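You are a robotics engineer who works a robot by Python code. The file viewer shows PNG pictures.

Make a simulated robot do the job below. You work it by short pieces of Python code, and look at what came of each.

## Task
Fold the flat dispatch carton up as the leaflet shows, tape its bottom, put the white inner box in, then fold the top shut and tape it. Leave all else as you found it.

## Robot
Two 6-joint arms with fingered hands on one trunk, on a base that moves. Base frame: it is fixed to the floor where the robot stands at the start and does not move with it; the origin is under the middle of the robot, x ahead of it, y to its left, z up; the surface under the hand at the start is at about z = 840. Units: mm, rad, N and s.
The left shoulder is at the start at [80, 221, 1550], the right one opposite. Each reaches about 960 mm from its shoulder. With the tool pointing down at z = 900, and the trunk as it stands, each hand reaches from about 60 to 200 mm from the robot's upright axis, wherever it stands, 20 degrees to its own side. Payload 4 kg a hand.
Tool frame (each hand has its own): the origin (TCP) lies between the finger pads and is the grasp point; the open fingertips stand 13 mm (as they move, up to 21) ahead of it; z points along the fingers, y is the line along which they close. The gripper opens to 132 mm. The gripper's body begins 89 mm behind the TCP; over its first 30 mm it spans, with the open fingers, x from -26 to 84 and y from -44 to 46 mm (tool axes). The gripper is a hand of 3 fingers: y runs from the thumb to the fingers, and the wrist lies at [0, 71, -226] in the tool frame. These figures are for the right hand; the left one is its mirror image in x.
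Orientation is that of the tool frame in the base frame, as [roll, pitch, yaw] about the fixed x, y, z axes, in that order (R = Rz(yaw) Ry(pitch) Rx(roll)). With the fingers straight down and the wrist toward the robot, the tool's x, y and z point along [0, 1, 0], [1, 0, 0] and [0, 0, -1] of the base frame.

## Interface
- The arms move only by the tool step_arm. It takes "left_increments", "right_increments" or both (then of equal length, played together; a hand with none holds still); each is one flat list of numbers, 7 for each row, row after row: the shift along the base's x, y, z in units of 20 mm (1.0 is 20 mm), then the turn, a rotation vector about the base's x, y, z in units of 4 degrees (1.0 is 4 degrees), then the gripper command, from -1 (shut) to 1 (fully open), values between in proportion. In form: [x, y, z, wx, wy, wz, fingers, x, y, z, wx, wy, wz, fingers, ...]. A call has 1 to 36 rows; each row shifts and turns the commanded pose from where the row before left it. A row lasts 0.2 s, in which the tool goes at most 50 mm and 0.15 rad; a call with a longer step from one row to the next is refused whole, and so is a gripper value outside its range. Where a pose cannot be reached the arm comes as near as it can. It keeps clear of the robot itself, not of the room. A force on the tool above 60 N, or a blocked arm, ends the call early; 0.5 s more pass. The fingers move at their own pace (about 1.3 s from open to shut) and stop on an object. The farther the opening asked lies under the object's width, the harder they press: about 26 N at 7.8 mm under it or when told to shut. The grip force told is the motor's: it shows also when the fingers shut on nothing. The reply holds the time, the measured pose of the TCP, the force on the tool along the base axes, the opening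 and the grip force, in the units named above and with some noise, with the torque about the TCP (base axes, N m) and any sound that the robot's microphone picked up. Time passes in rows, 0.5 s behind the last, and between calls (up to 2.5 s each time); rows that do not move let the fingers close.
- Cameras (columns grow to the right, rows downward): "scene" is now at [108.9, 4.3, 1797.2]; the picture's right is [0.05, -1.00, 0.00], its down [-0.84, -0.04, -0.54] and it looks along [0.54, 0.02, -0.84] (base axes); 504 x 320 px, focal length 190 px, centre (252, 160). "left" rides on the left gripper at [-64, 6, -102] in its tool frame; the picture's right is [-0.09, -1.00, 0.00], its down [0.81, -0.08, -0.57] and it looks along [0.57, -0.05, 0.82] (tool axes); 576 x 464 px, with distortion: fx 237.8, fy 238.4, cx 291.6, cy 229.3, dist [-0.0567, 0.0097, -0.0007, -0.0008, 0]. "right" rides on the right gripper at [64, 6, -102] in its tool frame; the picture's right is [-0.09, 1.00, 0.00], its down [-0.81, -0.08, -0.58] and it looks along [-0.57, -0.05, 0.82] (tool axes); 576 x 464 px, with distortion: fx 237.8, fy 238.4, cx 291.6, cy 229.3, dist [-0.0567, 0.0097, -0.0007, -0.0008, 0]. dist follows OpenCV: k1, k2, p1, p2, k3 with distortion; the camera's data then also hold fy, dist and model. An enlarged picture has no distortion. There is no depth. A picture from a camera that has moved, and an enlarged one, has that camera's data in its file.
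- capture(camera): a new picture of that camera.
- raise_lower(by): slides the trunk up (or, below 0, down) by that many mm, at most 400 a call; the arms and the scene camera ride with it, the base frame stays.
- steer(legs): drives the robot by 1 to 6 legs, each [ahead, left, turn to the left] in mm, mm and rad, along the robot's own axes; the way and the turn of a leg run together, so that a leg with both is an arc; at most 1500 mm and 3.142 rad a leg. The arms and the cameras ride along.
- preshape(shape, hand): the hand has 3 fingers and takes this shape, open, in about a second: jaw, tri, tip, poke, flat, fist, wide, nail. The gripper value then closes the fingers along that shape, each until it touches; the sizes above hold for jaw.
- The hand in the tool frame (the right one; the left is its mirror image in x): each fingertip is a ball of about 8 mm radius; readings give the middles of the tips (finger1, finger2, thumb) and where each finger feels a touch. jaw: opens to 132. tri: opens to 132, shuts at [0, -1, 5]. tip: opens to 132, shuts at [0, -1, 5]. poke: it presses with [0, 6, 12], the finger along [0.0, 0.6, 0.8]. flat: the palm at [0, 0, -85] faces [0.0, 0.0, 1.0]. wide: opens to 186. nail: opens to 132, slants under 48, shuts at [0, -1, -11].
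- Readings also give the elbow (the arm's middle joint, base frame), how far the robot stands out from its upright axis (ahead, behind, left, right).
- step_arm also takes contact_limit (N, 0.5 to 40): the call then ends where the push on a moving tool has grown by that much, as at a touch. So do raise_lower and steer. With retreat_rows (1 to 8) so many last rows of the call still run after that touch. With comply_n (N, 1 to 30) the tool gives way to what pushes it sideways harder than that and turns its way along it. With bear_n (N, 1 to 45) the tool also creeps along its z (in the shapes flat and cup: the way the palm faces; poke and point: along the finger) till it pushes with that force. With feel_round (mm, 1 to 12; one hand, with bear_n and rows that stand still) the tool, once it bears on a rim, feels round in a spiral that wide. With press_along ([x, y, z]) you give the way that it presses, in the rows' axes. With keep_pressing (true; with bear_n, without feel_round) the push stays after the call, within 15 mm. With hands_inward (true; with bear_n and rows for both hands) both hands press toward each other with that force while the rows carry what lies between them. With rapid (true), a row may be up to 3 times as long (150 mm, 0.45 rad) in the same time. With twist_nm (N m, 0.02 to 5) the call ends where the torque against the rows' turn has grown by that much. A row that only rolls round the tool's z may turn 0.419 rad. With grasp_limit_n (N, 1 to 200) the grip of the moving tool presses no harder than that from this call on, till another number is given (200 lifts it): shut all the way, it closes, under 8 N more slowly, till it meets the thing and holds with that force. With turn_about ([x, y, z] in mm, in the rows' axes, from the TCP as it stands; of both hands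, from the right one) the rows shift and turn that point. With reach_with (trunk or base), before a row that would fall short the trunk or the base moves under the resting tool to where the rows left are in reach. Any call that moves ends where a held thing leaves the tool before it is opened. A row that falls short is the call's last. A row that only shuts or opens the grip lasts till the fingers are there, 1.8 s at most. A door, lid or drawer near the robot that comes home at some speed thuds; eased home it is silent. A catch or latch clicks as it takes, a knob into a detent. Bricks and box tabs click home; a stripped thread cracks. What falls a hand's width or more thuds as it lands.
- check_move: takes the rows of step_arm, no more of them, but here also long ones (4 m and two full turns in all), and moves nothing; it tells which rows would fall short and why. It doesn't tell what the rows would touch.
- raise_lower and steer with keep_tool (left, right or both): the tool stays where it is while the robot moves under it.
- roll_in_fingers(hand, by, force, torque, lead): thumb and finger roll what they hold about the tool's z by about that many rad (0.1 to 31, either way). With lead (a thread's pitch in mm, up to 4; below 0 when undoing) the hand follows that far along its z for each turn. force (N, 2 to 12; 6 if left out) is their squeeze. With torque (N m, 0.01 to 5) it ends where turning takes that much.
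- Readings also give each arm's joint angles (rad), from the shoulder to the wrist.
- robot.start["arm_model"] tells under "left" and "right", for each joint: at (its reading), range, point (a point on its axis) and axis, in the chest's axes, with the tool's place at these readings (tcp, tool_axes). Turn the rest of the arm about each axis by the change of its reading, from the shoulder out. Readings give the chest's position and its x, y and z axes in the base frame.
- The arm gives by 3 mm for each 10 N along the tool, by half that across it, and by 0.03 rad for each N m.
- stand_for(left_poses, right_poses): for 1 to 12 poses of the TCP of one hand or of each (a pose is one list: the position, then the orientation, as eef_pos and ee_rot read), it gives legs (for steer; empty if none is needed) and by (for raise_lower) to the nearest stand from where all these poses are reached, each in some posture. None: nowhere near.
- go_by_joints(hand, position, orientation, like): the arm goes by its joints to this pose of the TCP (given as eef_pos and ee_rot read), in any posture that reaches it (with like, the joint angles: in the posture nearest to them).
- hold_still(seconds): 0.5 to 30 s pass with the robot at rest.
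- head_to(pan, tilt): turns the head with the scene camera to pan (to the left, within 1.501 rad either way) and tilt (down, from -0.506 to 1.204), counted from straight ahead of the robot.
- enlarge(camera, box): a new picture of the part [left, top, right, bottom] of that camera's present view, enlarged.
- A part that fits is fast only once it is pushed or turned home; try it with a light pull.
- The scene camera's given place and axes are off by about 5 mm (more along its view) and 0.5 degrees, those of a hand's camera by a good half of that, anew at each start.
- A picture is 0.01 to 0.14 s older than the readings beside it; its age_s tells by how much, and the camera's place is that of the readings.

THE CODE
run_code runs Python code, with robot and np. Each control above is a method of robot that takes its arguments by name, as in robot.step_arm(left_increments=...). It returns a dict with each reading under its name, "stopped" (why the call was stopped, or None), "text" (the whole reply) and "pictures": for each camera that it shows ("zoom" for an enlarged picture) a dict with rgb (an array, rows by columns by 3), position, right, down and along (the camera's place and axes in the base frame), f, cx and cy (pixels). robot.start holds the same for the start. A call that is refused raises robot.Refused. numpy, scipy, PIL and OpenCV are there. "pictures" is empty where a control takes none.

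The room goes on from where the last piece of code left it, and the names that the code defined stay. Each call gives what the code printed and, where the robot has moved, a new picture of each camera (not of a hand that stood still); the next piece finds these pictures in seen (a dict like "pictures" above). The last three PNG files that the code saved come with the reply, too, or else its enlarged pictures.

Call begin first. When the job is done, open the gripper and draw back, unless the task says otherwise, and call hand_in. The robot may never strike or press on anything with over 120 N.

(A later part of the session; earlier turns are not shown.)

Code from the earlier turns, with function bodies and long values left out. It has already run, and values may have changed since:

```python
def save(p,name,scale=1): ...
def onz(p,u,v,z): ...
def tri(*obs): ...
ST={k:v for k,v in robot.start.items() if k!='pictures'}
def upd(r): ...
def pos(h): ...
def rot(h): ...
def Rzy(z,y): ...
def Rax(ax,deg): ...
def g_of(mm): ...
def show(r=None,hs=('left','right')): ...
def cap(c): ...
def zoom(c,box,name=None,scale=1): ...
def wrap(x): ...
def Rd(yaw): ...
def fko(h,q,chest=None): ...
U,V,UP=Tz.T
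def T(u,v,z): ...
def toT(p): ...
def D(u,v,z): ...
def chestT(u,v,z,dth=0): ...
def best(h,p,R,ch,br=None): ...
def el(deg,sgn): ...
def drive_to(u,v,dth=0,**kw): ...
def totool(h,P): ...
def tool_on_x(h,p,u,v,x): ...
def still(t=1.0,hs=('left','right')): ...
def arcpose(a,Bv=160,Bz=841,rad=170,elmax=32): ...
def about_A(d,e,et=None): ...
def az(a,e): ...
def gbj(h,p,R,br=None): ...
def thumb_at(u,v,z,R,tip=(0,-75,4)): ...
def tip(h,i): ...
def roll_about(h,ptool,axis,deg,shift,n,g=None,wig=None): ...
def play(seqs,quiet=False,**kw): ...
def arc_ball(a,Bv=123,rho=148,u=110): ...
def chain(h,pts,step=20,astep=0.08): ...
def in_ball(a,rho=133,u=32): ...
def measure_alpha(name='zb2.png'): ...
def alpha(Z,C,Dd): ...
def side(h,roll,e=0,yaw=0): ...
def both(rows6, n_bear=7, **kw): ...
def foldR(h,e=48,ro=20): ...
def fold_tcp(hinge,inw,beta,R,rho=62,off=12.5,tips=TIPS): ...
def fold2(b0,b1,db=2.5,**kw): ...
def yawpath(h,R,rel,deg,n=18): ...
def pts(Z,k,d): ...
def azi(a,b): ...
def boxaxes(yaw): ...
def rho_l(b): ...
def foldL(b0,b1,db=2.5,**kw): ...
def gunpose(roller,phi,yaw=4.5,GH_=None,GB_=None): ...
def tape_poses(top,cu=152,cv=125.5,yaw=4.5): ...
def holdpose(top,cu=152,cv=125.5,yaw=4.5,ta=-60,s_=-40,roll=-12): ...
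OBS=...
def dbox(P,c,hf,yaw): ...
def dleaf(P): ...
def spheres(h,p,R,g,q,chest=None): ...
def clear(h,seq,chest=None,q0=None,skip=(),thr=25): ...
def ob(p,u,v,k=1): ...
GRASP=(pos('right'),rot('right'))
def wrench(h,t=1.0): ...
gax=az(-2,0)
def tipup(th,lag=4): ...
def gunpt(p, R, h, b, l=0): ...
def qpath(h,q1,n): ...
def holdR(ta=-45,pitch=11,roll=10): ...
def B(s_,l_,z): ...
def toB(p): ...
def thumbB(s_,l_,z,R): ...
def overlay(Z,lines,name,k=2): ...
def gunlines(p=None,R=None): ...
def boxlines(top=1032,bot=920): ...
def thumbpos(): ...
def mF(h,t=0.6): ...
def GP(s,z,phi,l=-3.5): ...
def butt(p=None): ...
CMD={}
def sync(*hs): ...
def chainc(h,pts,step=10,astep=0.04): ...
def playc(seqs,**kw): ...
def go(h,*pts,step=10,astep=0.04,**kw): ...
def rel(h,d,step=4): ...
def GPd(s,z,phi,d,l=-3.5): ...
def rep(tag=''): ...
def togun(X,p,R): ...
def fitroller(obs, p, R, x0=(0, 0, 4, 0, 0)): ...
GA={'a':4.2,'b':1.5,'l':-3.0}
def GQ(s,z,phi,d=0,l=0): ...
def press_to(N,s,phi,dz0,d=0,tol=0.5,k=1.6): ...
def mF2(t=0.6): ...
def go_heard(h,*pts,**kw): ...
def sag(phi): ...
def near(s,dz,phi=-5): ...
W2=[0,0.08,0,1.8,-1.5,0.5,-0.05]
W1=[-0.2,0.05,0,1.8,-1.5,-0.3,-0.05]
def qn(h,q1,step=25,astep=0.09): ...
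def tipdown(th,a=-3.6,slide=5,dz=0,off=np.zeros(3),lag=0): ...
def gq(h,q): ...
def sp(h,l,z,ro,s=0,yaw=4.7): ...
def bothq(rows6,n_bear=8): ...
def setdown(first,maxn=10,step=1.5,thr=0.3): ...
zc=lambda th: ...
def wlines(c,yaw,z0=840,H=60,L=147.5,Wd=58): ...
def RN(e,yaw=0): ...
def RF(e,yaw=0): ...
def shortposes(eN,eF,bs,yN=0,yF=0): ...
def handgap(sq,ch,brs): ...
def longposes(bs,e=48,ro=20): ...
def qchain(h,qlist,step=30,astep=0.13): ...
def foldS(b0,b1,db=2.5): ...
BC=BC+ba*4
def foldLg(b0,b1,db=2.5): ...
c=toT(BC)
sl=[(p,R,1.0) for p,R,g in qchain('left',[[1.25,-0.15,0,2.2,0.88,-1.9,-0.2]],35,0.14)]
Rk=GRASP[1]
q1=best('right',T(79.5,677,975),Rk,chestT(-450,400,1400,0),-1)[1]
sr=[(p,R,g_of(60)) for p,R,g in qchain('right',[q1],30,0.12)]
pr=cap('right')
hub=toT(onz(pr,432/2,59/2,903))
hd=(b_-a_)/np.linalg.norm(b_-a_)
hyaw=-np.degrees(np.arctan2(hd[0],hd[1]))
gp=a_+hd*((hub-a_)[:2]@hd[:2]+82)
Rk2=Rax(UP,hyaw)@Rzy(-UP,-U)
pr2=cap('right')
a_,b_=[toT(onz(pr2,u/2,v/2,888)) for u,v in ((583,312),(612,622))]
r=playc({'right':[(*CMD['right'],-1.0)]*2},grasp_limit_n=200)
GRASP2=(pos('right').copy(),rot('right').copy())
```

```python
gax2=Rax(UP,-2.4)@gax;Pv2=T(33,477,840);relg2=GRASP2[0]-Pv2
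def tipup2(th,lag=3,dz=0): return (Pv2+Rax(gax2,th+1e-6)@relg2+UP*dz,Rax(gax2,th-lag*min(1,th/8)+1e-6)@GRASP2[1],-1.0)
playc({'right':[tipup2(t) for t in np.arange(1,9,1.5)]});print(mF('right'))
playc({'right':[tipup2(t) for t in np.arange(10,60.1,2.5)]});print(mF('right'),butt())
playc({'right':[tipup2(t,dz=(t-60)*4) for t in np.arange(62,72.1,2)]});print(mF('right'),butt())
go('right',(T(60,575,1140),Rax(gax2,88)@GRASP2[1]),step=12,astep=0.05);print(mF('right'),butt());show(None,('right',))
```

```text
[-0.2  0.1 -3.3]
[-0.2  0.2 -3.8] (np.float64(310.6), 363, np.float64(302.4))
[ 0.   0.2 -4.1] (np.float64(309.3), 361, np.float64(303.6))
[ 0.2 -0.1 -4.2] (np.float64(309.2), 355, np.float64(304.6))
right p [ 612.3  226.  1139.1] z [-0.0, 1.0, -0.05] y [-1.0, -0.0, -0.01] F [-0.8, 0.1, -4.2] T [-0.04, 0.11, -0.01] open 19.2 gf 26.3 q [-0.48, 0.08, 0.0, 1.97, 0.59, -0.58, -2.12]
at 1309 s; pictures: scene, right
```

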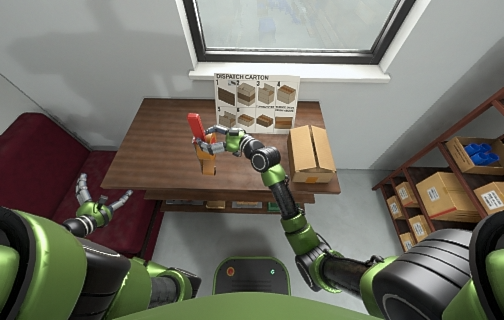

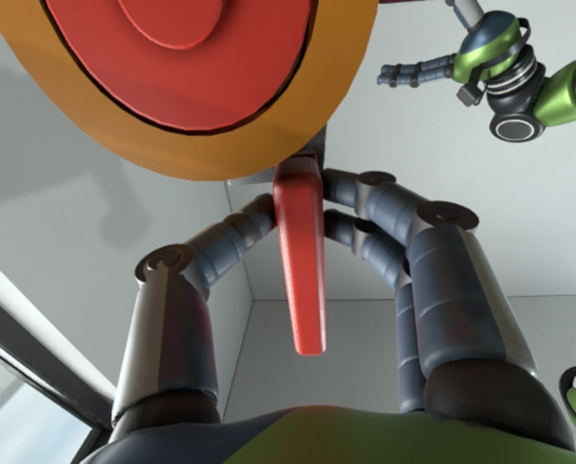

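```python
r=upd(robot.raise_lower(by=1540-ST['chest position'][2]))
r=drive_to(-470,70,0);sync()
sr=qchain('right',[W1],16,0.06);clear('right',sr,thr=60)
print([toT(p_+R_@np.array([190,33.5,4])).round() for p_,R_,g in sr[::5]])
playc({'right':sr});gq('right',W2);print(butt())
```

```text
left p [ 463.8  221.1 1171.6] z [0.9, 0.34, -0.28] y [-0.03, 0.68, 0.73] F [0.5, -1.3, -0.1] T [0.03, -0.03, 0.03] open 131.6 gf 0.0 q [1.26, -0.15, 0.0, 2.21, 0.88, -1.91, -0.2]
right p [ 629.5 -106.6 1281. ] z [-0.01, 1.0, -0.04] y [-1.0, -0.01, -0.01] F [0.3, -0.3, -4.2] T [0.0, 0.08, -0.03] open 19.9 gf 26.7 q [-0.48, 0.08, 0.0, 1.97, 0.58, -0.59, -2.12]
right_touch: [[11.6, 10.9, 3.7], [-12.1, 11.4, 4.2], [-0.4, -11.7, 3.1]]
[130.3, -328.5, 0.089]
right clearance ok
[array([  26.,  235., 1087.]), array([  74.,  200., 1072.]), array([ 125.,  163., 1068.]), array([ 173.,  123., 1072.]), array([ 213.,   85., 1082.]), array([ 241.,   52., 1094.])]
right p [ 755.9 -307.4 1287.6] z [0.25, 0.96, 0.14] y [-0.91, 0.28, -0.3] F [0.6, 0.5, -4.2] T [0.0, 0.16, -0.02] open 19.9 gf 25.9 q [0.0, 0.08, 0.0, 1.81, -1.5, 0.5, -0.05]
right_touch: [[11.6, 10.5, 3.8], [-11.1, 11.8, 4.6], [0.1, -10.9, 3.3]]
(np.float64(301.7), 345, np.float64(298.9))
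at 1323 s; pictures: scene, right, left
```

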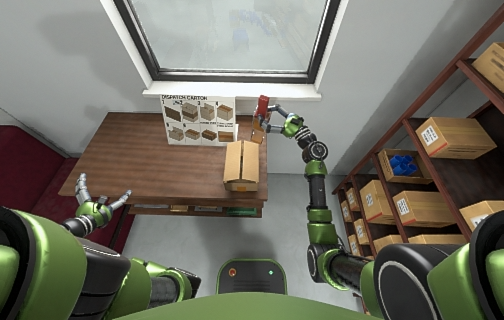

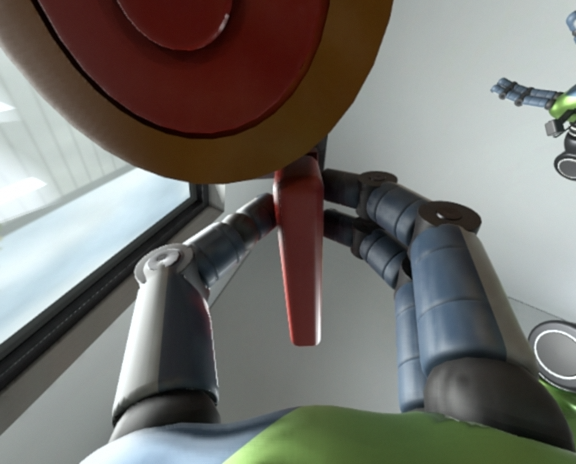

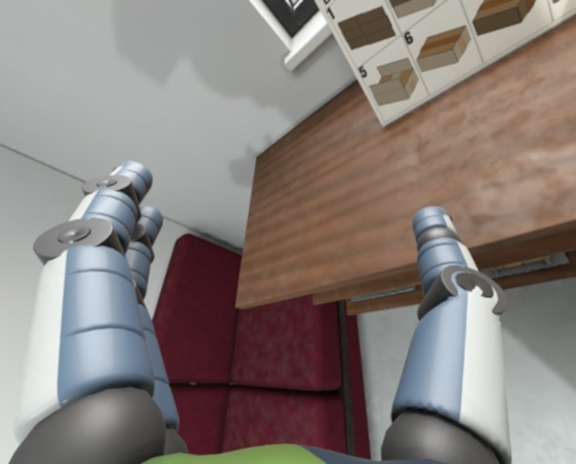

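```python
TOP=945.5;YAW=0.0;ba,bl=boxaxes(YAW)
def GQ(s,z,phi,d=0,l=0):
    p,R=gunpose(B(s,l-3.5+GA['l'],z),phi,YAW)
    return p,R@Rax(np.array([0,0,1.]),GA['a']+d)@Rax(np.array([0,1.,0]),GA['b'])
GA.update(a=1.0,b=0.0,l=0.0)
Rh=holdR(-42)
ch=chestT(-400,70,1340,0)
qR=best('right',*GQ(150,TOP+70,80,sag(80)),ch,1);qLh=best('left',thumbB(-14,-10,TOP+70,Rh),Rh,ch,-1);print(qR,qLh)
for cz in (1320,1350,1380):
    ch_=chestT(-400,70,cz,0);ch2=chestT(-490,70,cz,0)
    print(cz,[round(best('right',*P,ch_,1)[0],2) for P in (GQ(144,TOP-39,72,23),GQ(112,TOP+16,55,6),GQ(-110,TOP+16,55,6),GQ(-60,TOP+60,80))],[round(best('right',*P,ch2,1)[0],2) for P in (GQ(-110,TOP+30,55),GQ(-136,TOP-38,-5,-5),GQ(-140,TOP-44,57,-9))],[round(best('left',thumbB(-14,l_,TOP+8,Rh),Rh,c_,-1)[0],2) for l_ in (-16,60) for c_ in (ch_,ch2)])
sq={'right':qchain('right',[qR[1]],16,0.06),'left':qchain('left',[qLh[1]],30,0.12)}
n=max(len(s) for s in sq.values());pad={h:sq[h]+[sq[h][-1]]*(n-len(sq[h])) for h in sq};print(handgap(pad,None,(-1,1)))
print([toT(p_+R_@np.array([190,33.5,4])).round() for p_,R_,g in sq['right'][::4]],[toT(x[0]).round() for x in sq['left'][::4]])
```

```text
(0.9454359822479388, array([-0.1,  0.6,  0. ,  1.5, -1.9,  0.9,  0.5])) (0.26907615282802966, array([ 0.2,  0.1,  0. ,  1.9,  1.4, -1.7,  0.4]))
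1320 [0.83, 0.75, 0.12, 0.31] [0.34, 0.38, 0.45] [0.31, 0.36, 0.14, 0.22]
1350 [0.89, 0.8, 0.19, 0.35] [0.4, 0.32, 0.53] [0.33, 0.38, 0.16, 0.24]
1380 [0.96, 0.86, 0.26, 0.4] [0.46, 0.26, 0.6] [0.35, 0.4, 0.18, 0.26]
(155, 'tip', 'tip')
[array([ 199.,   62., 1107.]), array([ 223.,   94., 1143.]), array([ 239.,  117., 1185.])] [array([ -68.,  573., 1175.]), array([   6.,  512., 1185.]), array([  66.,  432., 1197.]), array([ 108.,  335., 1209.]), array([ 127.,  227., 1222.])]
at 1323 s; pictures: none, as the robot has not moved
```

```python
playc(sq)
r=drive_to(-400,70,0)
r=upd(robot.raise_lower(by=1355-ST['chest position'][2]));sync();print(ST['chest position'])
playc({'right':chainc('right',[GQ(150,TOP+60,76,sag(76))],step=10),'left':chainc('left',[(thumbB(-14,-16,TOP+60,Rh),Rh)],step=10)})
FR0=mF2(1.0)[1];rep()
Z1=zoom('scene',[205,100,285,180],'a.png',2)
Z2=zoom('left',[130,10,410,260],'b.png',2)
Z3_=zoom('scene',[205,135,285,205],'c.png',2)
```

```text
left p [ 779.1 -163.7 1229.3] z [0.79, -0.59, -0.16] y [0.61, 0.76, 0.2] F [-1.2, -1.0, 0.6] T [0.03, 0.02, -0.01] open 131.6 gf 0.1 q [0.2, 0.1, 0.0, 1.91, 1.37, -1.74, 0.36]
right p [ 899.6 -203.4 1404.9] z [-0.09, 1.0, -0.0] y [-0.98, -0.09, -0.17] F [-0.2, -0.6, -4.3] T [-0.05, 0.16, -0.01] open 19.8 gf 26.2 q [-0.09, 0.61, 0.0, 1.5, -1.92, 0.86, 0.49]
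right_touch: [[12.2, 11.8, 3.9], [-10.1, 11.5, 5.3], [-0.5, -10.2, 3.1]]
[200.6, -319.5, 0.091]
[203.1, -316.8, 1356.5]
 FL [-0.3 -0.   0.1] FR [ 0.   0.2 -4.3] Tl 0.14 butt [302.6, 348.0, 300.6] open 19.7 virt [ 156.9    1.  1006.9]
at 1336 s; pictures: scene, right, left, a.png, b.png, c.png
```

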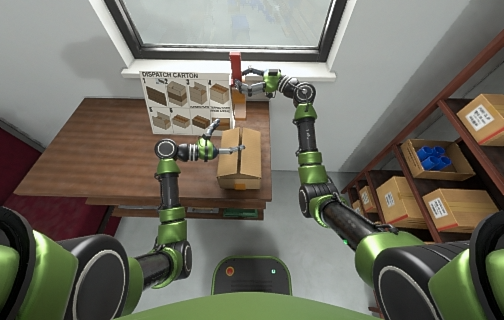

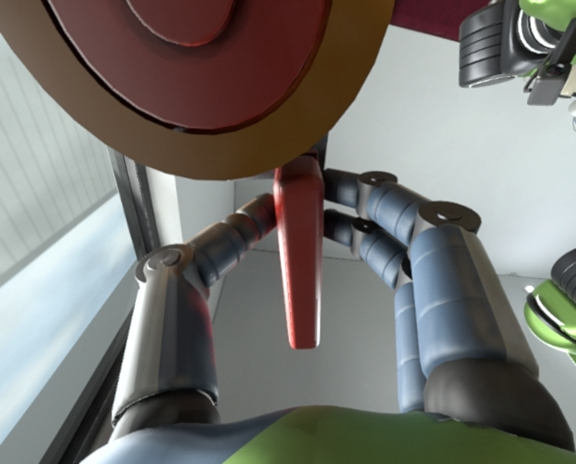

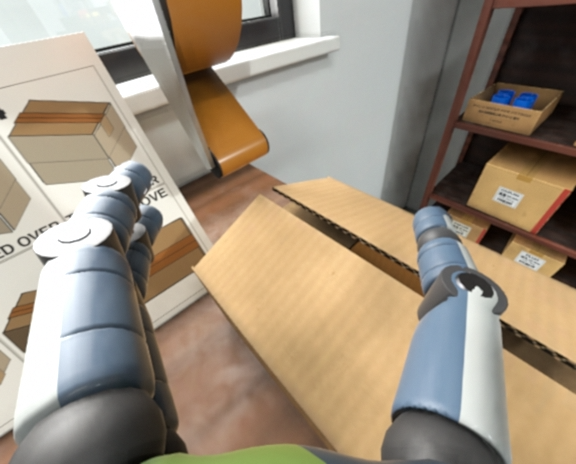

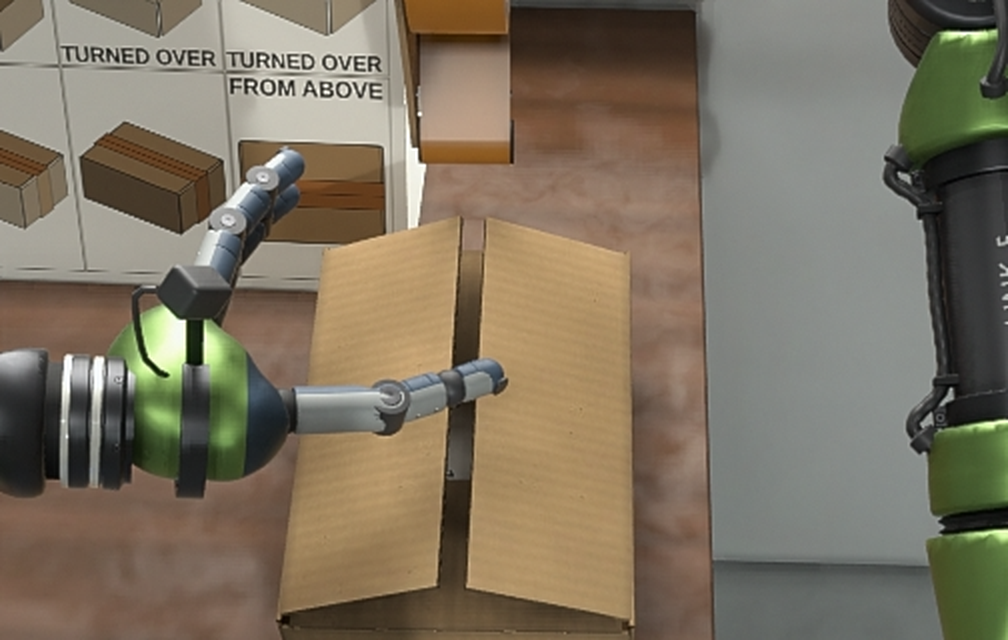

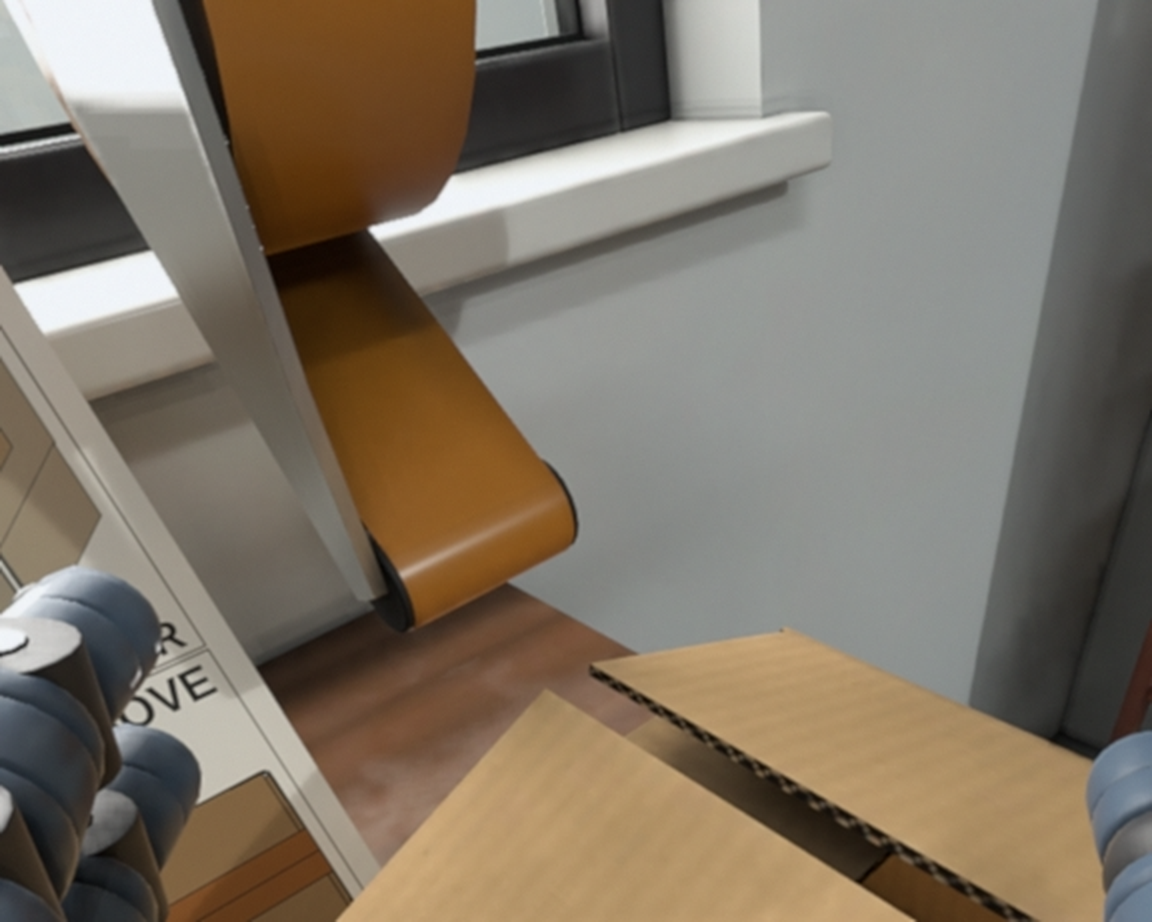

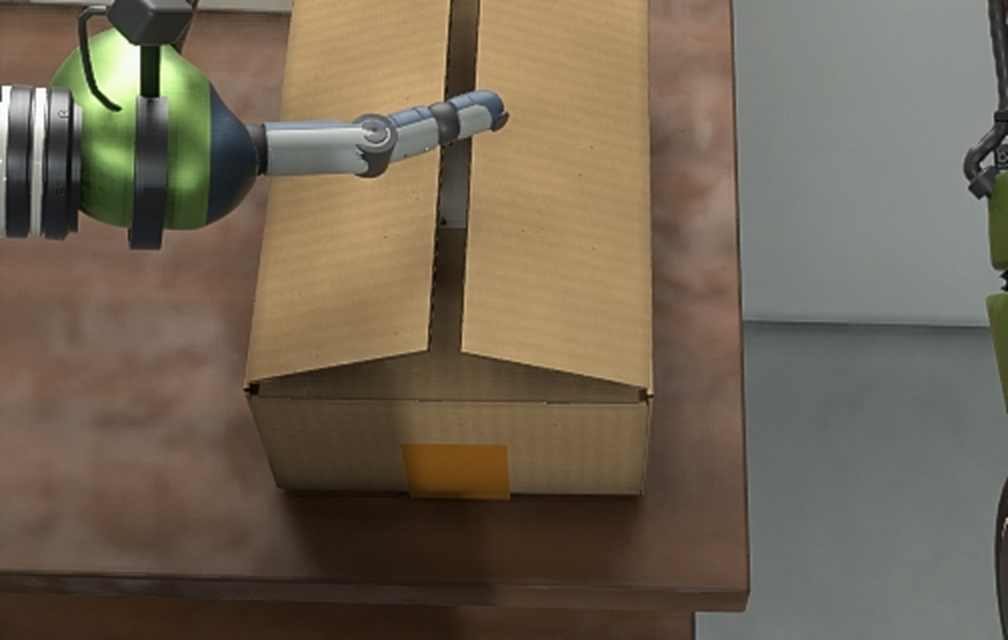

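```python
for n,a_,b_ in (('tapeL bottom',(424,163),(416,626)),('tapeR bottom',(509,164),(570,545)),('Lflap far',(459,217),(547,689)),('Rflap far',(488,218),(590,665)),('R outer',(629,253),(786,630))):
    X,e=tri(ob(Z1,*a_,2),ob(Z2,*b_,2));print(n,toB(X),e)
print([toB(onz(Z3_,u/2,v/2,z)).round(1) for u,v,z in ((279,488,840),(643,494,840),(246,388,943),(652,395,943))],[toB(onz(Z1,u/2,v/2,z)).round(1) for u,v,z in ((325,250,943),(629,253,943))])
```

```text
tapeL bottom [144.3  21.7 992.9] [2.4 2.4]
tapeR bottom [140.2 -25.9 996.1] [2. 2.]
Lflap far [123.3   1.9 971.6] [1.5 1.5]
Rflap far [124.5 -14.1 969.8] [1.8 1.8]
R outer [122.9 -94.2 941.4] [1. 1.]
[array([-115. ,   82.6,  840. ]), array([-117.8,  -90.9,  840. ]), array([-114.8,   82.3,  943. ]), array([-117.8,  -90.9,  943. ])] [array([122.1,  79.6, 943. ]), array([120.1, -94.2, 943. ])]
at 1336 s; pictures: none, as the robot has not moved
```

```python
BC=BC+ba*2.5-bl*5.8;YAW=-0.7;ba,bl=boxaxes(YAW);GA['l']=1.5
c=toT(BC);OBS['carton']=((c[0],c[1],893),(124,88,53),YAW)
go('left',(thumbB(-14,-17,TOP+45,Rh),Rh),step=8)
go('left',(thumbB(-14,-17,TOP+18,Rh),Rh),step=3);print(mF2(),thumbpos())
go('left',(thumbB(-14,-17,TOP+9,Rh),Rh),step=2)
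for k in range(9):
    FL,FR=mF2();print(FL,thumbpos())
    if FL[2]>12:break
    rel('left',-UP*1.5)
Z1=zoom('scene',[205,110,290,195],'a.png',2)
save(cap('left'),'b.png',2)
```

```text
[array([ 0.5, -0.8,  3.6]), array([ 0.3,  0.3, -3.7])] [-13.6 -18.4 965.9]
[-0.1 -0.2  4.4] [-13.  -17.9 957.6]
[ 0.4 -0.5  4.3] [-13.4 -17.7 955.8]
[ 0.2 -1.8  4.6] [-13.4 -18.3 954.5]
[ 0.8 -2.   5.1] [-15.  -18.1 953.8]
[ 0.1 -1.8  7. ] [-14.1 -17.6 952.3]
[ 0.6 -1.   9.6] [-14.3 -16.8 951.1]
[-0.7  0.  12.5] [-13.5 -17.  951.8]
at 1349 s; pictures: scene, left, a.png, b.png
```

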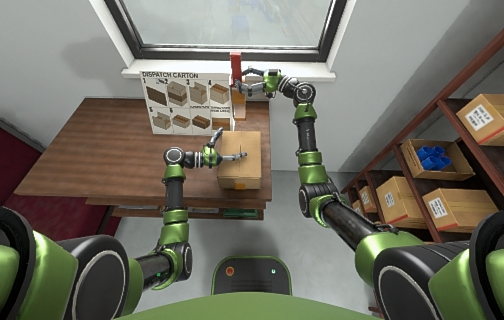

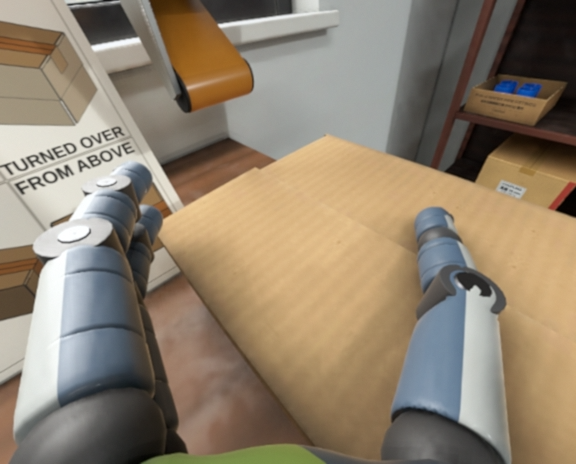

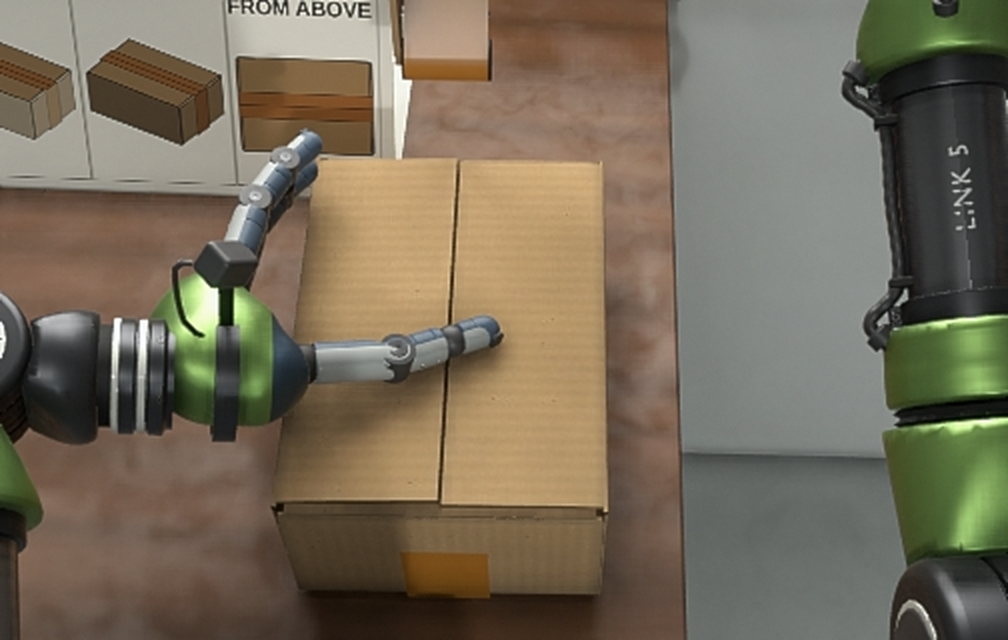

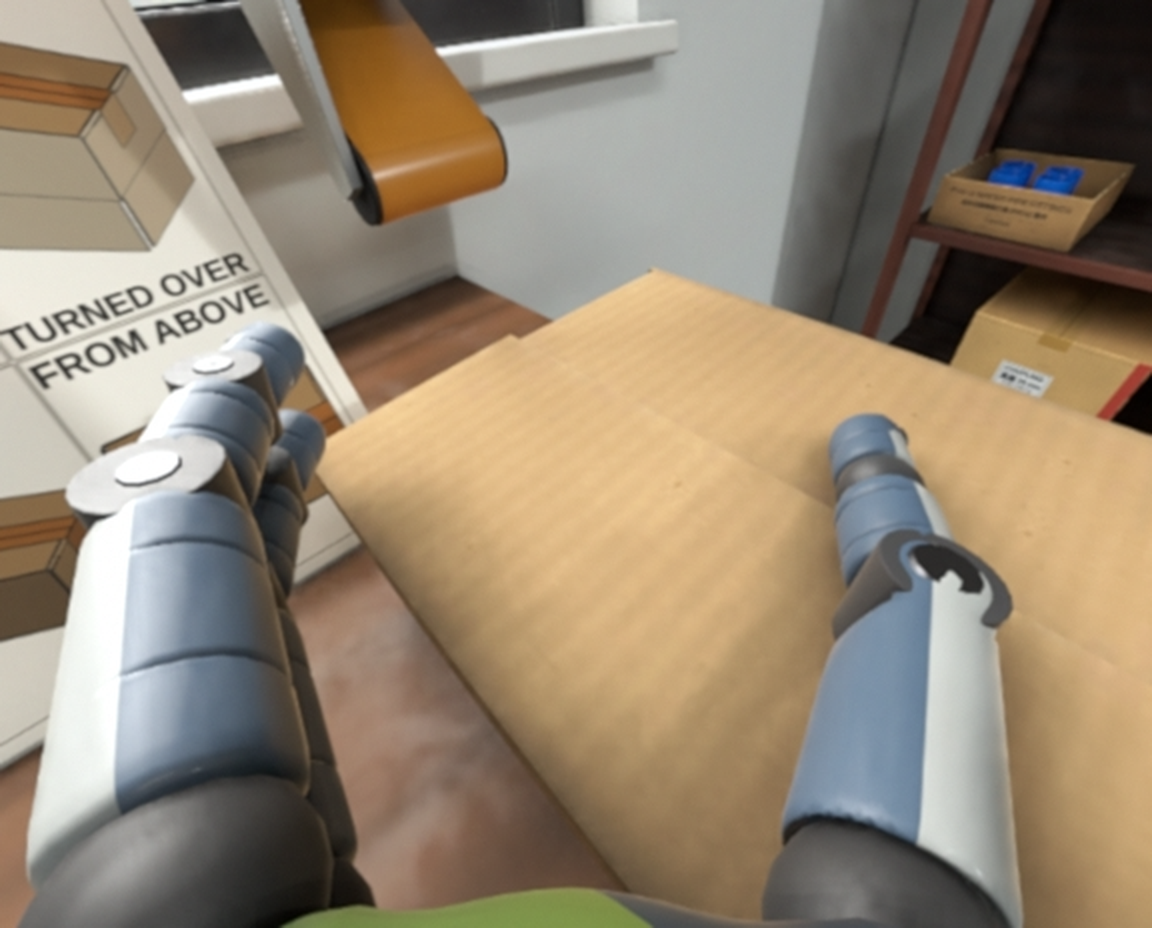

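```python
TOP=943.5
go('right',GQ(150,TOP+20,76,sag(76)),GQ(149,TOP-36,74,sag(74)),step=8);rep('behind')
dd=None
for d in (-2,4,9,13,16,18.5,21,23):
    hd=go_heard('right',GQ(136,TOP-36,73,d),step=4,astep=0.05)
    r=upd(robot.hold_still(seconds=0.6));hd2='heard' in r['text'];f=np.array(r['right_mean force'])
    print(d,hd,hd2,(f@ba).round(1),f[2],round(np.array(r['right_ft_torque'])@bl,2),butt(),r['left_mean force'])
    if hd or hd2: dd=d;break
Z2=zoom('left',[130,30,370,230],'b.png',2)
```

```text
behind FL [-1.1 -1.4 10.8] FR [ 0.1 -0.  -4.2] Tl 0.13 butt [300.8, 349.0, 299.5] open 19.3 virt [155.6   2.3 909.1]
-2 False False 0.5 -3.99 0.08 (np.float64(302.5), 349, np.float64(299.6)) [-1.05, -1.49, 11.25]
4 False False 1.9 -4.25 -0.25 (np.float64(313.8), 349, np.float64(301.8)) [-1.41, -1.36, 11.51]
9 False False 3.0 -4.04 -0.44 (np.float64(324.2), 348, np.float64(304.0)) [-1.03, -1.65, 11.3]
13 False False 3.9 -3.98 -0.56 (np.float64(333.5), 346, np.float64(306.5)) [-1.65, -0.96, 11.3]
!! ['heard: rip']
16 True False 4.3 -3.92 -0.65 (np.float64(339.8), 345, np.float64(307.8)) [-1.12, -1.67, 11.41]
at 1362 s; pictures: scene, right, b.png
```

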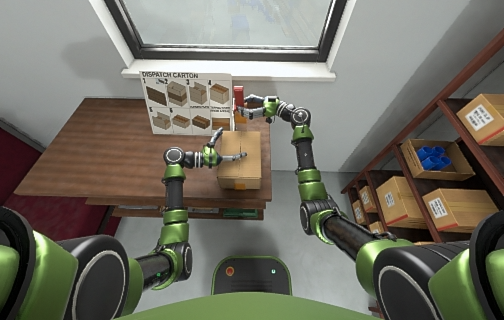

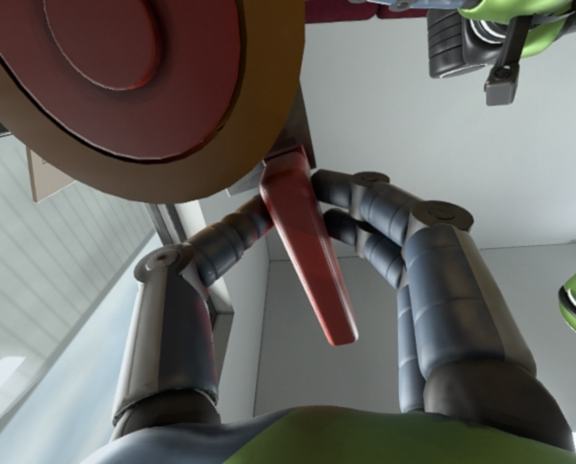

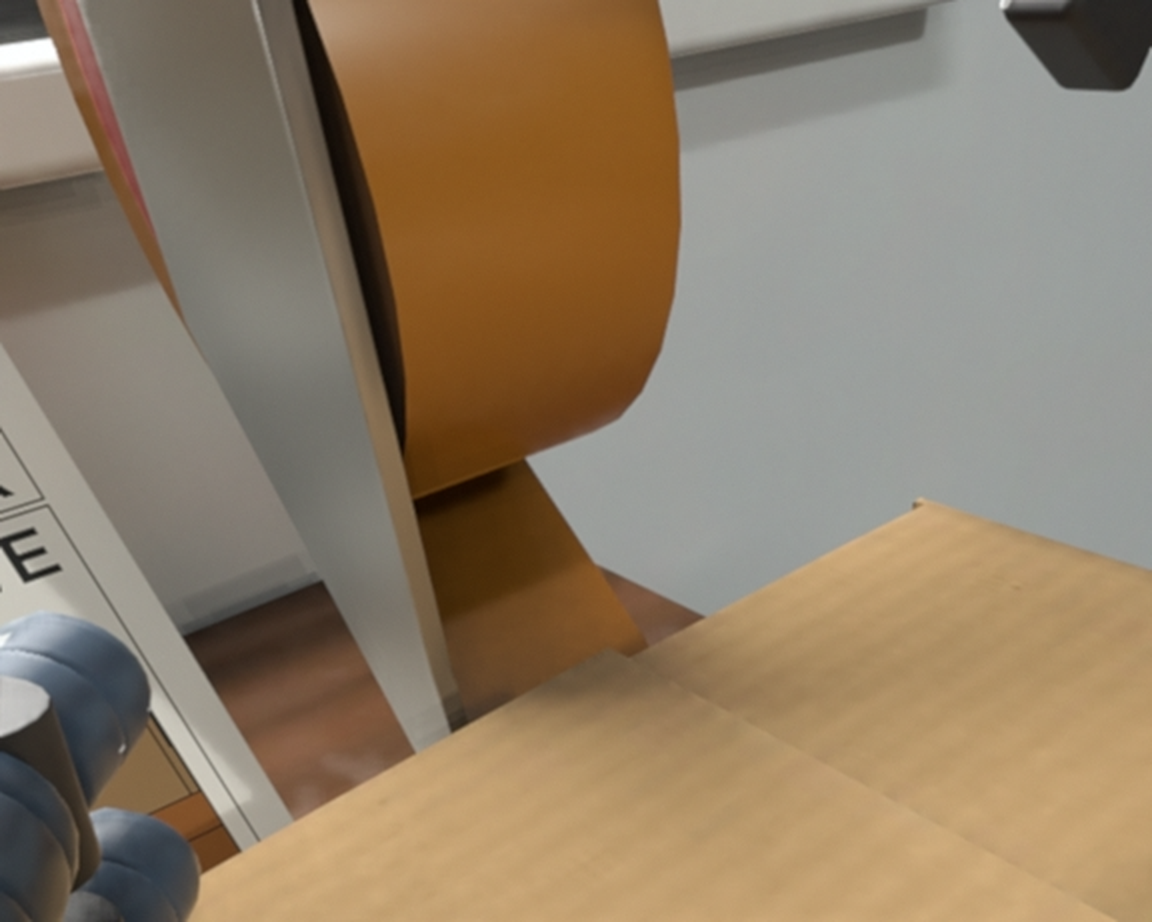

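```python
for dz,d in ((-30,16.5),(-24,17),(-16,17),(-8,17.5)):
    hd=go_heard('right',GQ(136,TOP+dz,72,d),step=3,astep=0.06);rep((dz,d))
Z2=zoom('left',[170,60,350,210],'b.png',2)
```

```text
(-30, 16.5) FL [-2.1 -1.5 11.3] FR [ 4.6 -0.2 -4.4] Tl -0.68 butt [341.8, 344.0, 308.2] open 19.2 virt [ 87.3   0.7 913.4]
(-24, 17) FL [-1.7 -0.9 11.2] FR [ 4.3  0.2 -4.5] Tl -0.65 butt [341.8, 344.0, 308.1] open 19.2 virt [ 88.    1.3 918.4]
(-16, 17) FL [-1.2 -1.1 11.5] FR [ 5.1  0.1 -4.6] Tl -0.71 butt [342.0, 344.0, 309.1] open 19.2 virt [ 88.8   1.8 926. ]
!! ['heard: rip']
(-8, 17.5) FL [-1.5 -1.5 11.7] FR [ 4.5 -0.  -4.6] Tl -0.76 butt [343.5, 344.0, 310.1] open 19.2 virt [ 86.    1.2 934.2]
at 1369 s; pictures: scene, right, b.png
```

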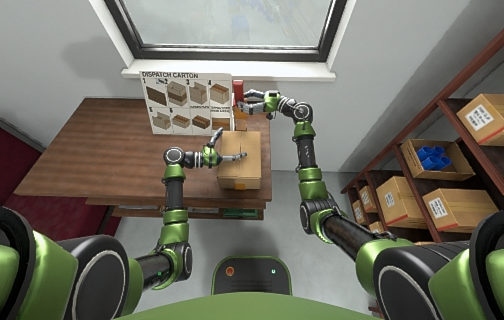

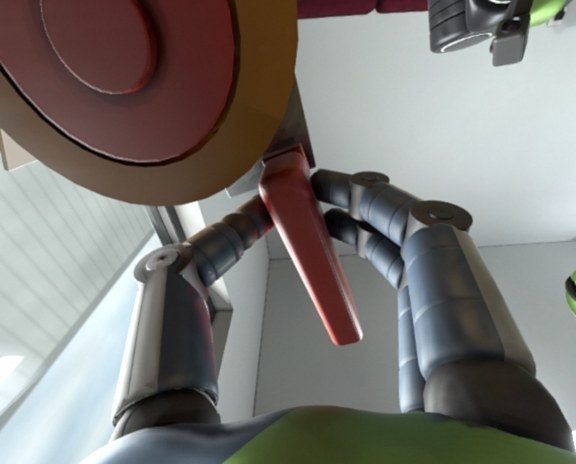

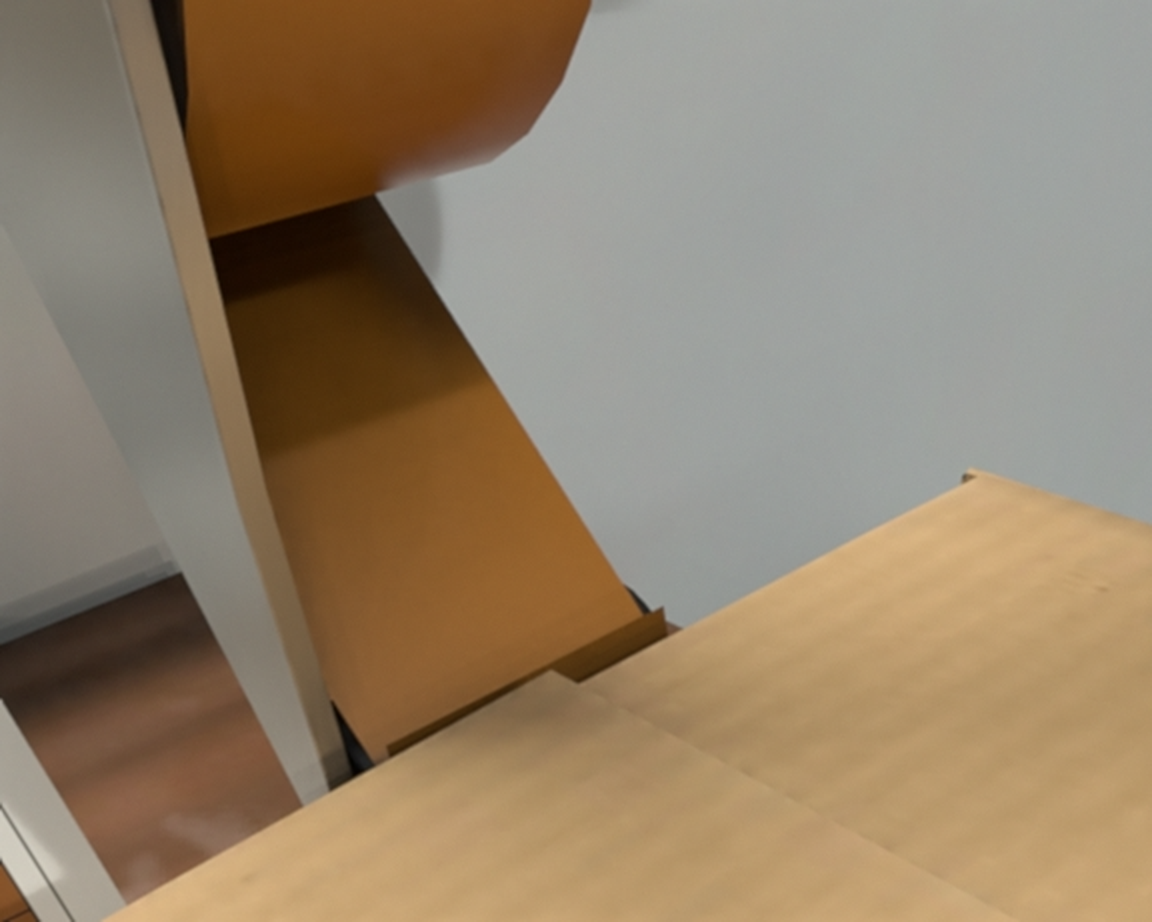

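```python
go('right',GQ(136,TOP-7,72,3),step=6,astep=0.05);rep('eased')
go('right',GQ(139,TOP+8,71,2),GQ(136,TOP+27,68,2),step=4,astep=0.05);rep('up')
bx=butt()[0];GA['a']=1.0+(bx-300.3)/2.45;print(GA)
Z1=zoom('scene',[205,100,285,180],'a.png',2)
Z2=zoom('left',[150,30,350,200],'b.png',2)
```

```text
eased FL [-1.4 -1.1 11. ] FR [-0.3 -0.1 -4.2] Tl 0.16 butt [318.9, 352.0, 309.1] open 19.3 virt [127.1   1.8 936.9]
up FL [-1.2 -1.4 10.8] FR [-0.1  0.2 -3.9] Tl 0.17 butt [316.3, 352.0, 308.0] open 19.3 virt [131.4   3.6 970.3]
{'a': np.float64(7.571428571428557), 'b': 0.0, 'l': 1.5}
at 1375 s; pictures: scene, right, a.png, b.png
```

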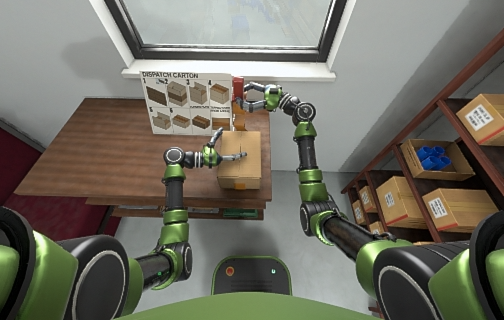

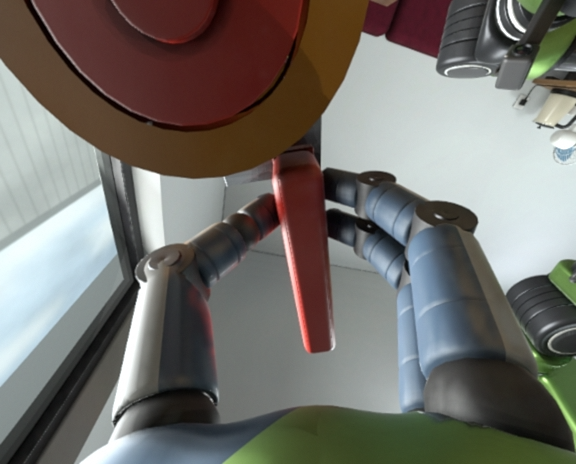

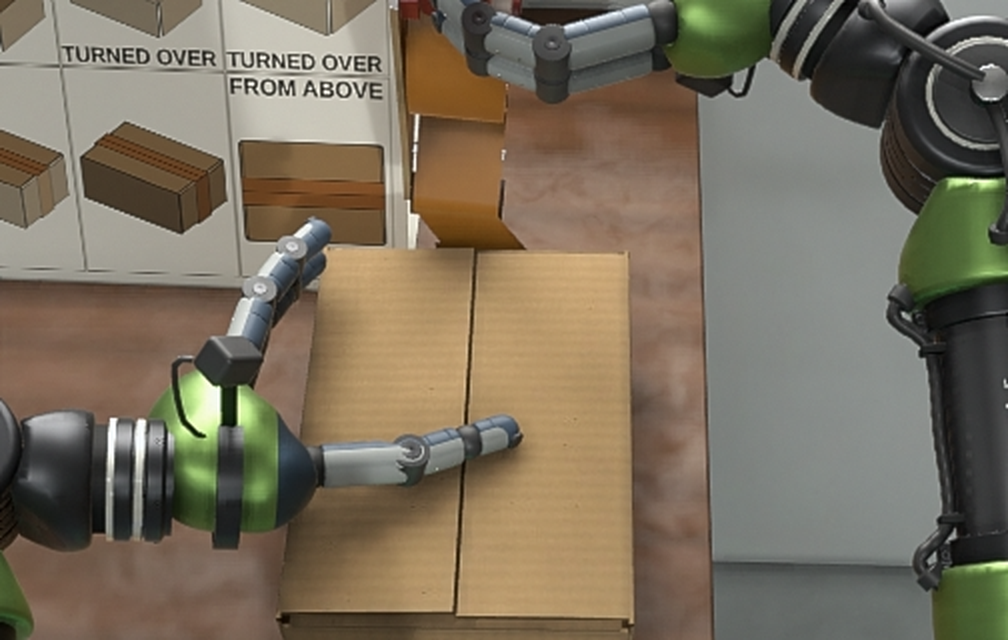

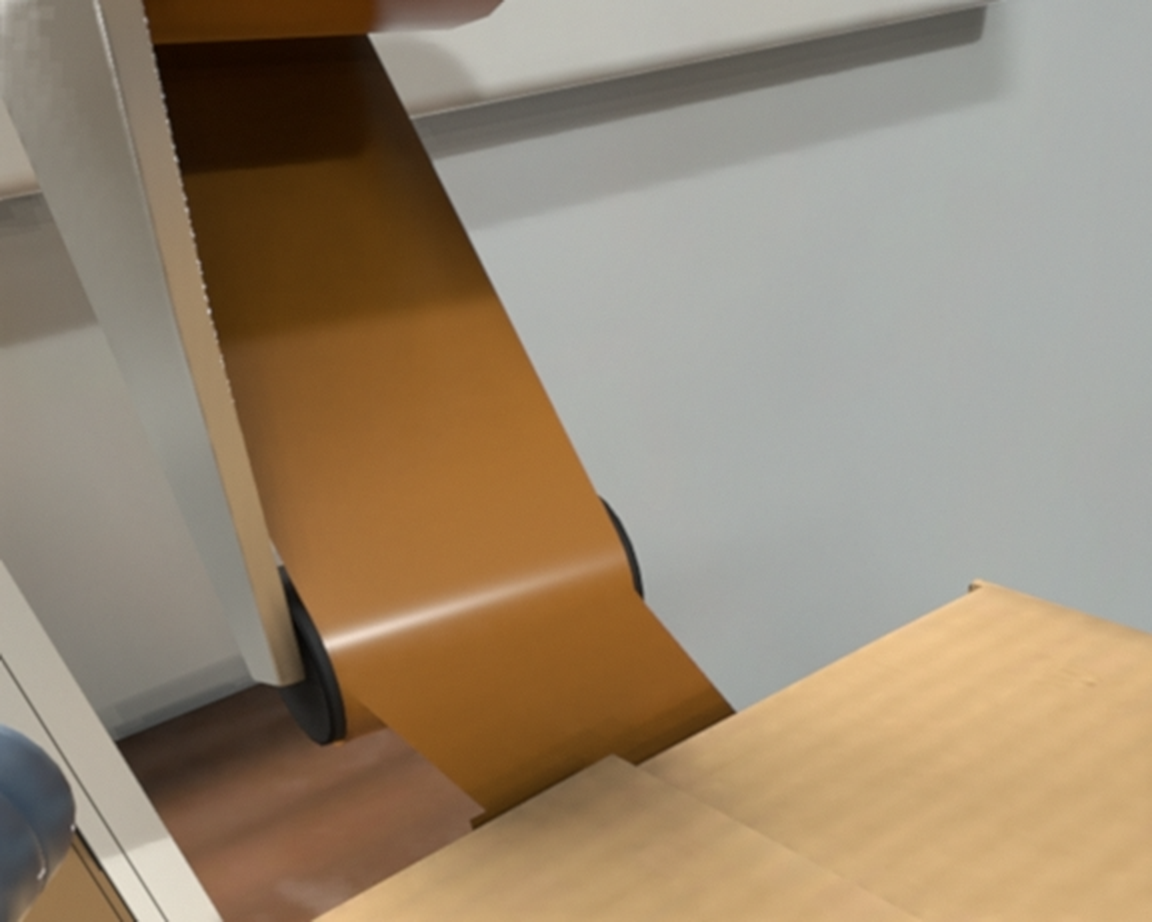

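```python
GA.update(b=1.5,l=-4.5)
go('right',GQ(126,TOP+29,60,sag(60)),GQ(111,TOP+24,55,sag(55)),step=4,astep=0.04);rep('over')
d=0
while d<9:
    go('right',GQ(110,TOP+16,55,d),step=3,astep=0.03);FL,FR=mF2(0.6);print(d,FR)
    if FR[2]+4.1>5.8:break
    d+=1.5
Z1=zoom('scene',[205,105,285,185],'a.png',2)
Z2=zoom('left',[170,60,370,230],'b.png',2)
```

```text
over FL [-1.  -0.9 11.4] FR [-0.1  0.1 -4. ] Tl 0.20 butt [313.8, 352.0, 303.8] open 19.3 virt [100.9  -8.4 964.6]
!! ['heard: rip']
0 [-0.5 -0.1  1.8]
at 1381 s; pictures: scene, right, a.png, b.png
```

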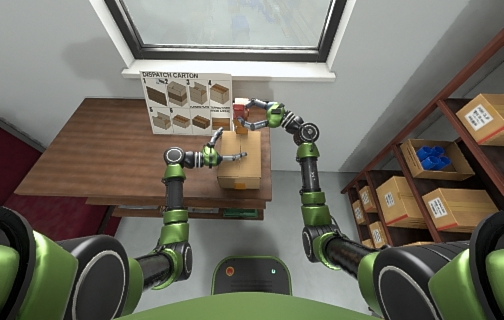

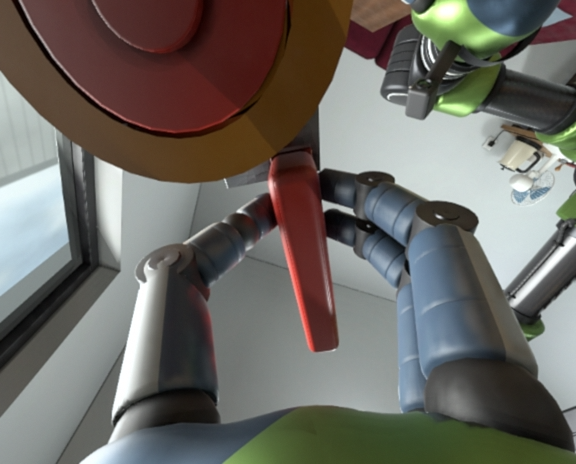

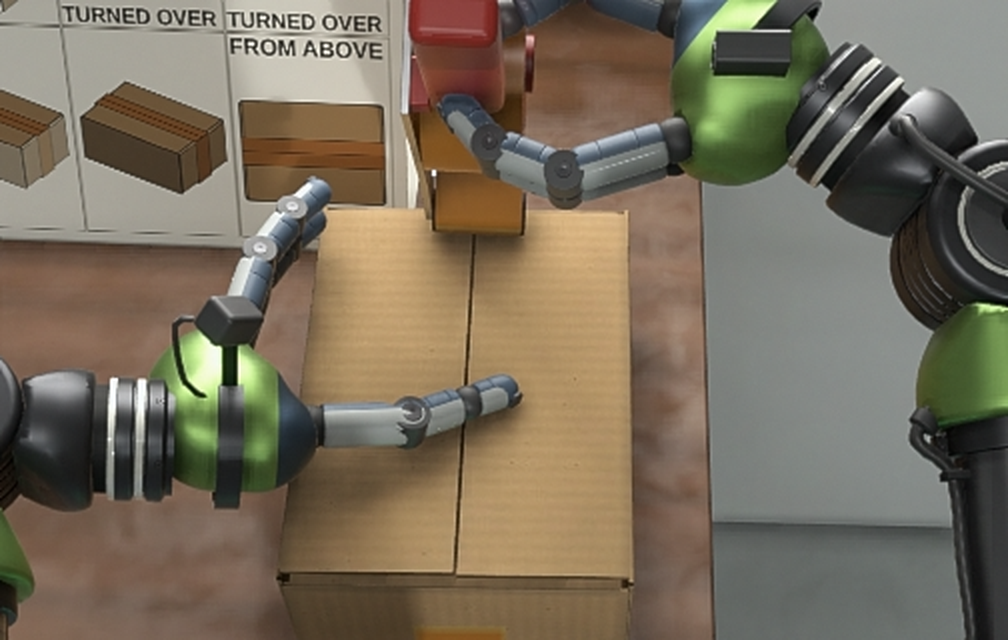

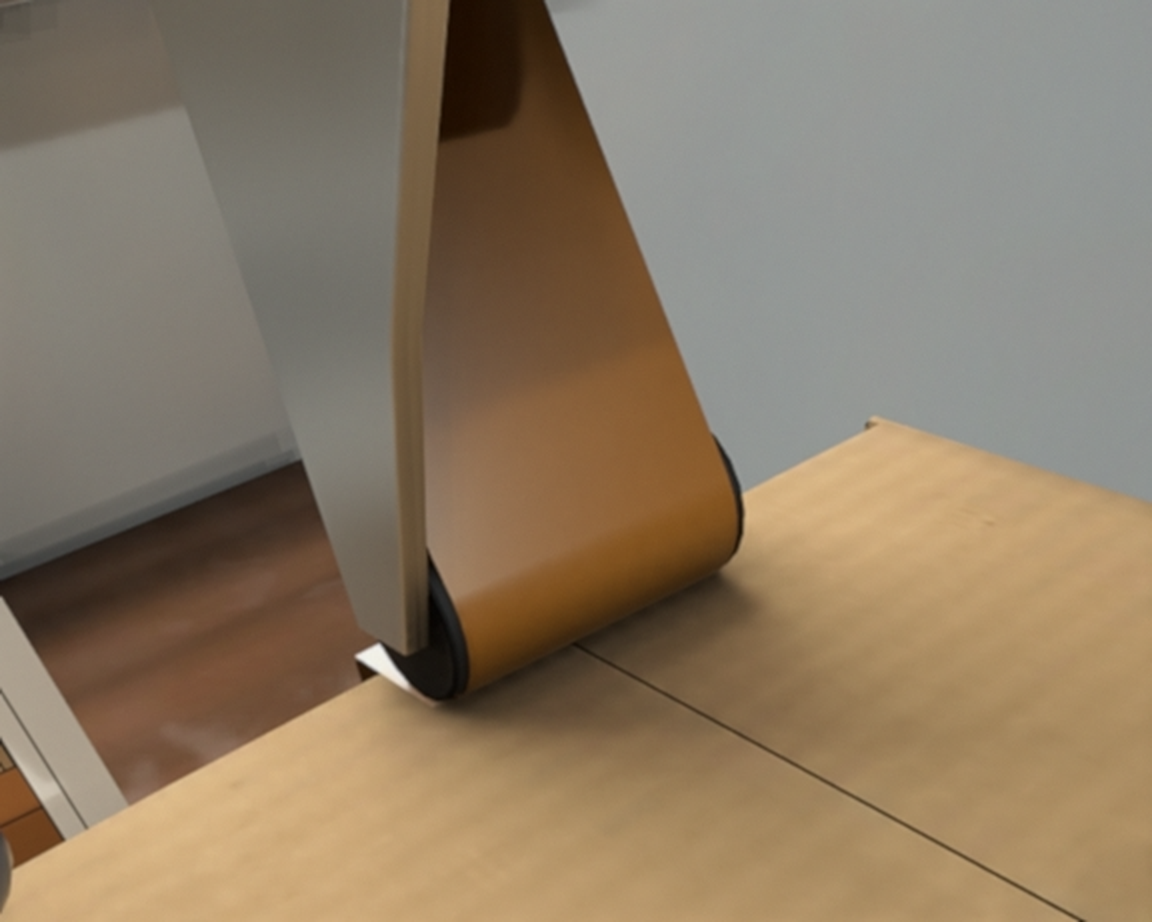

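```python
def rollto(s0,s1,d,N=5.8,ds=22):
    n=int(np.ceil(abs(s1-s0)/ds))
    for s_ in np.linspace(s0,s1,n+1)[1:]:
        go('right',GQ(s_,TOP+16,55,d),step=3.5,astep=0.02);FL,FR=mF2(0.5);f=FR[2]+4.1;print(round(s_),round(d,1),round(f,1),FL)
        d=float(np.clip(d+np.clip((N-f)/0.9,-1.5,2),-2,9))
    return d
d=rollto(110,42,2.5)
go('left',(thumbB(-14,-17,TOP+22,Rh),Rh),step=4);rep('thumb up')
go('left',(thumbB(-10,60,TOP+22,Rh),Rh),step=12)
go('left',(thumbB(-10,60,TOP+9,Rh),Rh),step=4)
for k in range(8):
    FL,FR=mF2()
    if FL[2]>10:break
    rel('left',-UP*1.5)
print(FL,thumbpos())
Z1=zoom('scene',[205,110,290,195],'a.png',2)
save(cap('left'),'b.png',2)
```

```text
!! ['heard: rip']
93 2.5 7.1 [-0.7 -1.4 10.2]
!! ['heard: rip']
76 1.1 4.8 [-1.2 -0.3 10.5]
!! ['heard: rip']
59 2.2 4.8 [-0.6 -1.1 10.5]
42 3.3 5.8 [-0.4 -1.2  9.8]
thumb up FL [ 0.  -0.2  0.1] FR [0.1 0.  2.5] Tl -0.35 butt [327.9, 350.0, 306.3] open 19.3 virt [ 14.2  -9.5 950.1]
[ 0.8  1.4 12.5] [-10.7  59.5 952.8]
at 1401 s; pictures: scene, right, left, a.png, b.png
```

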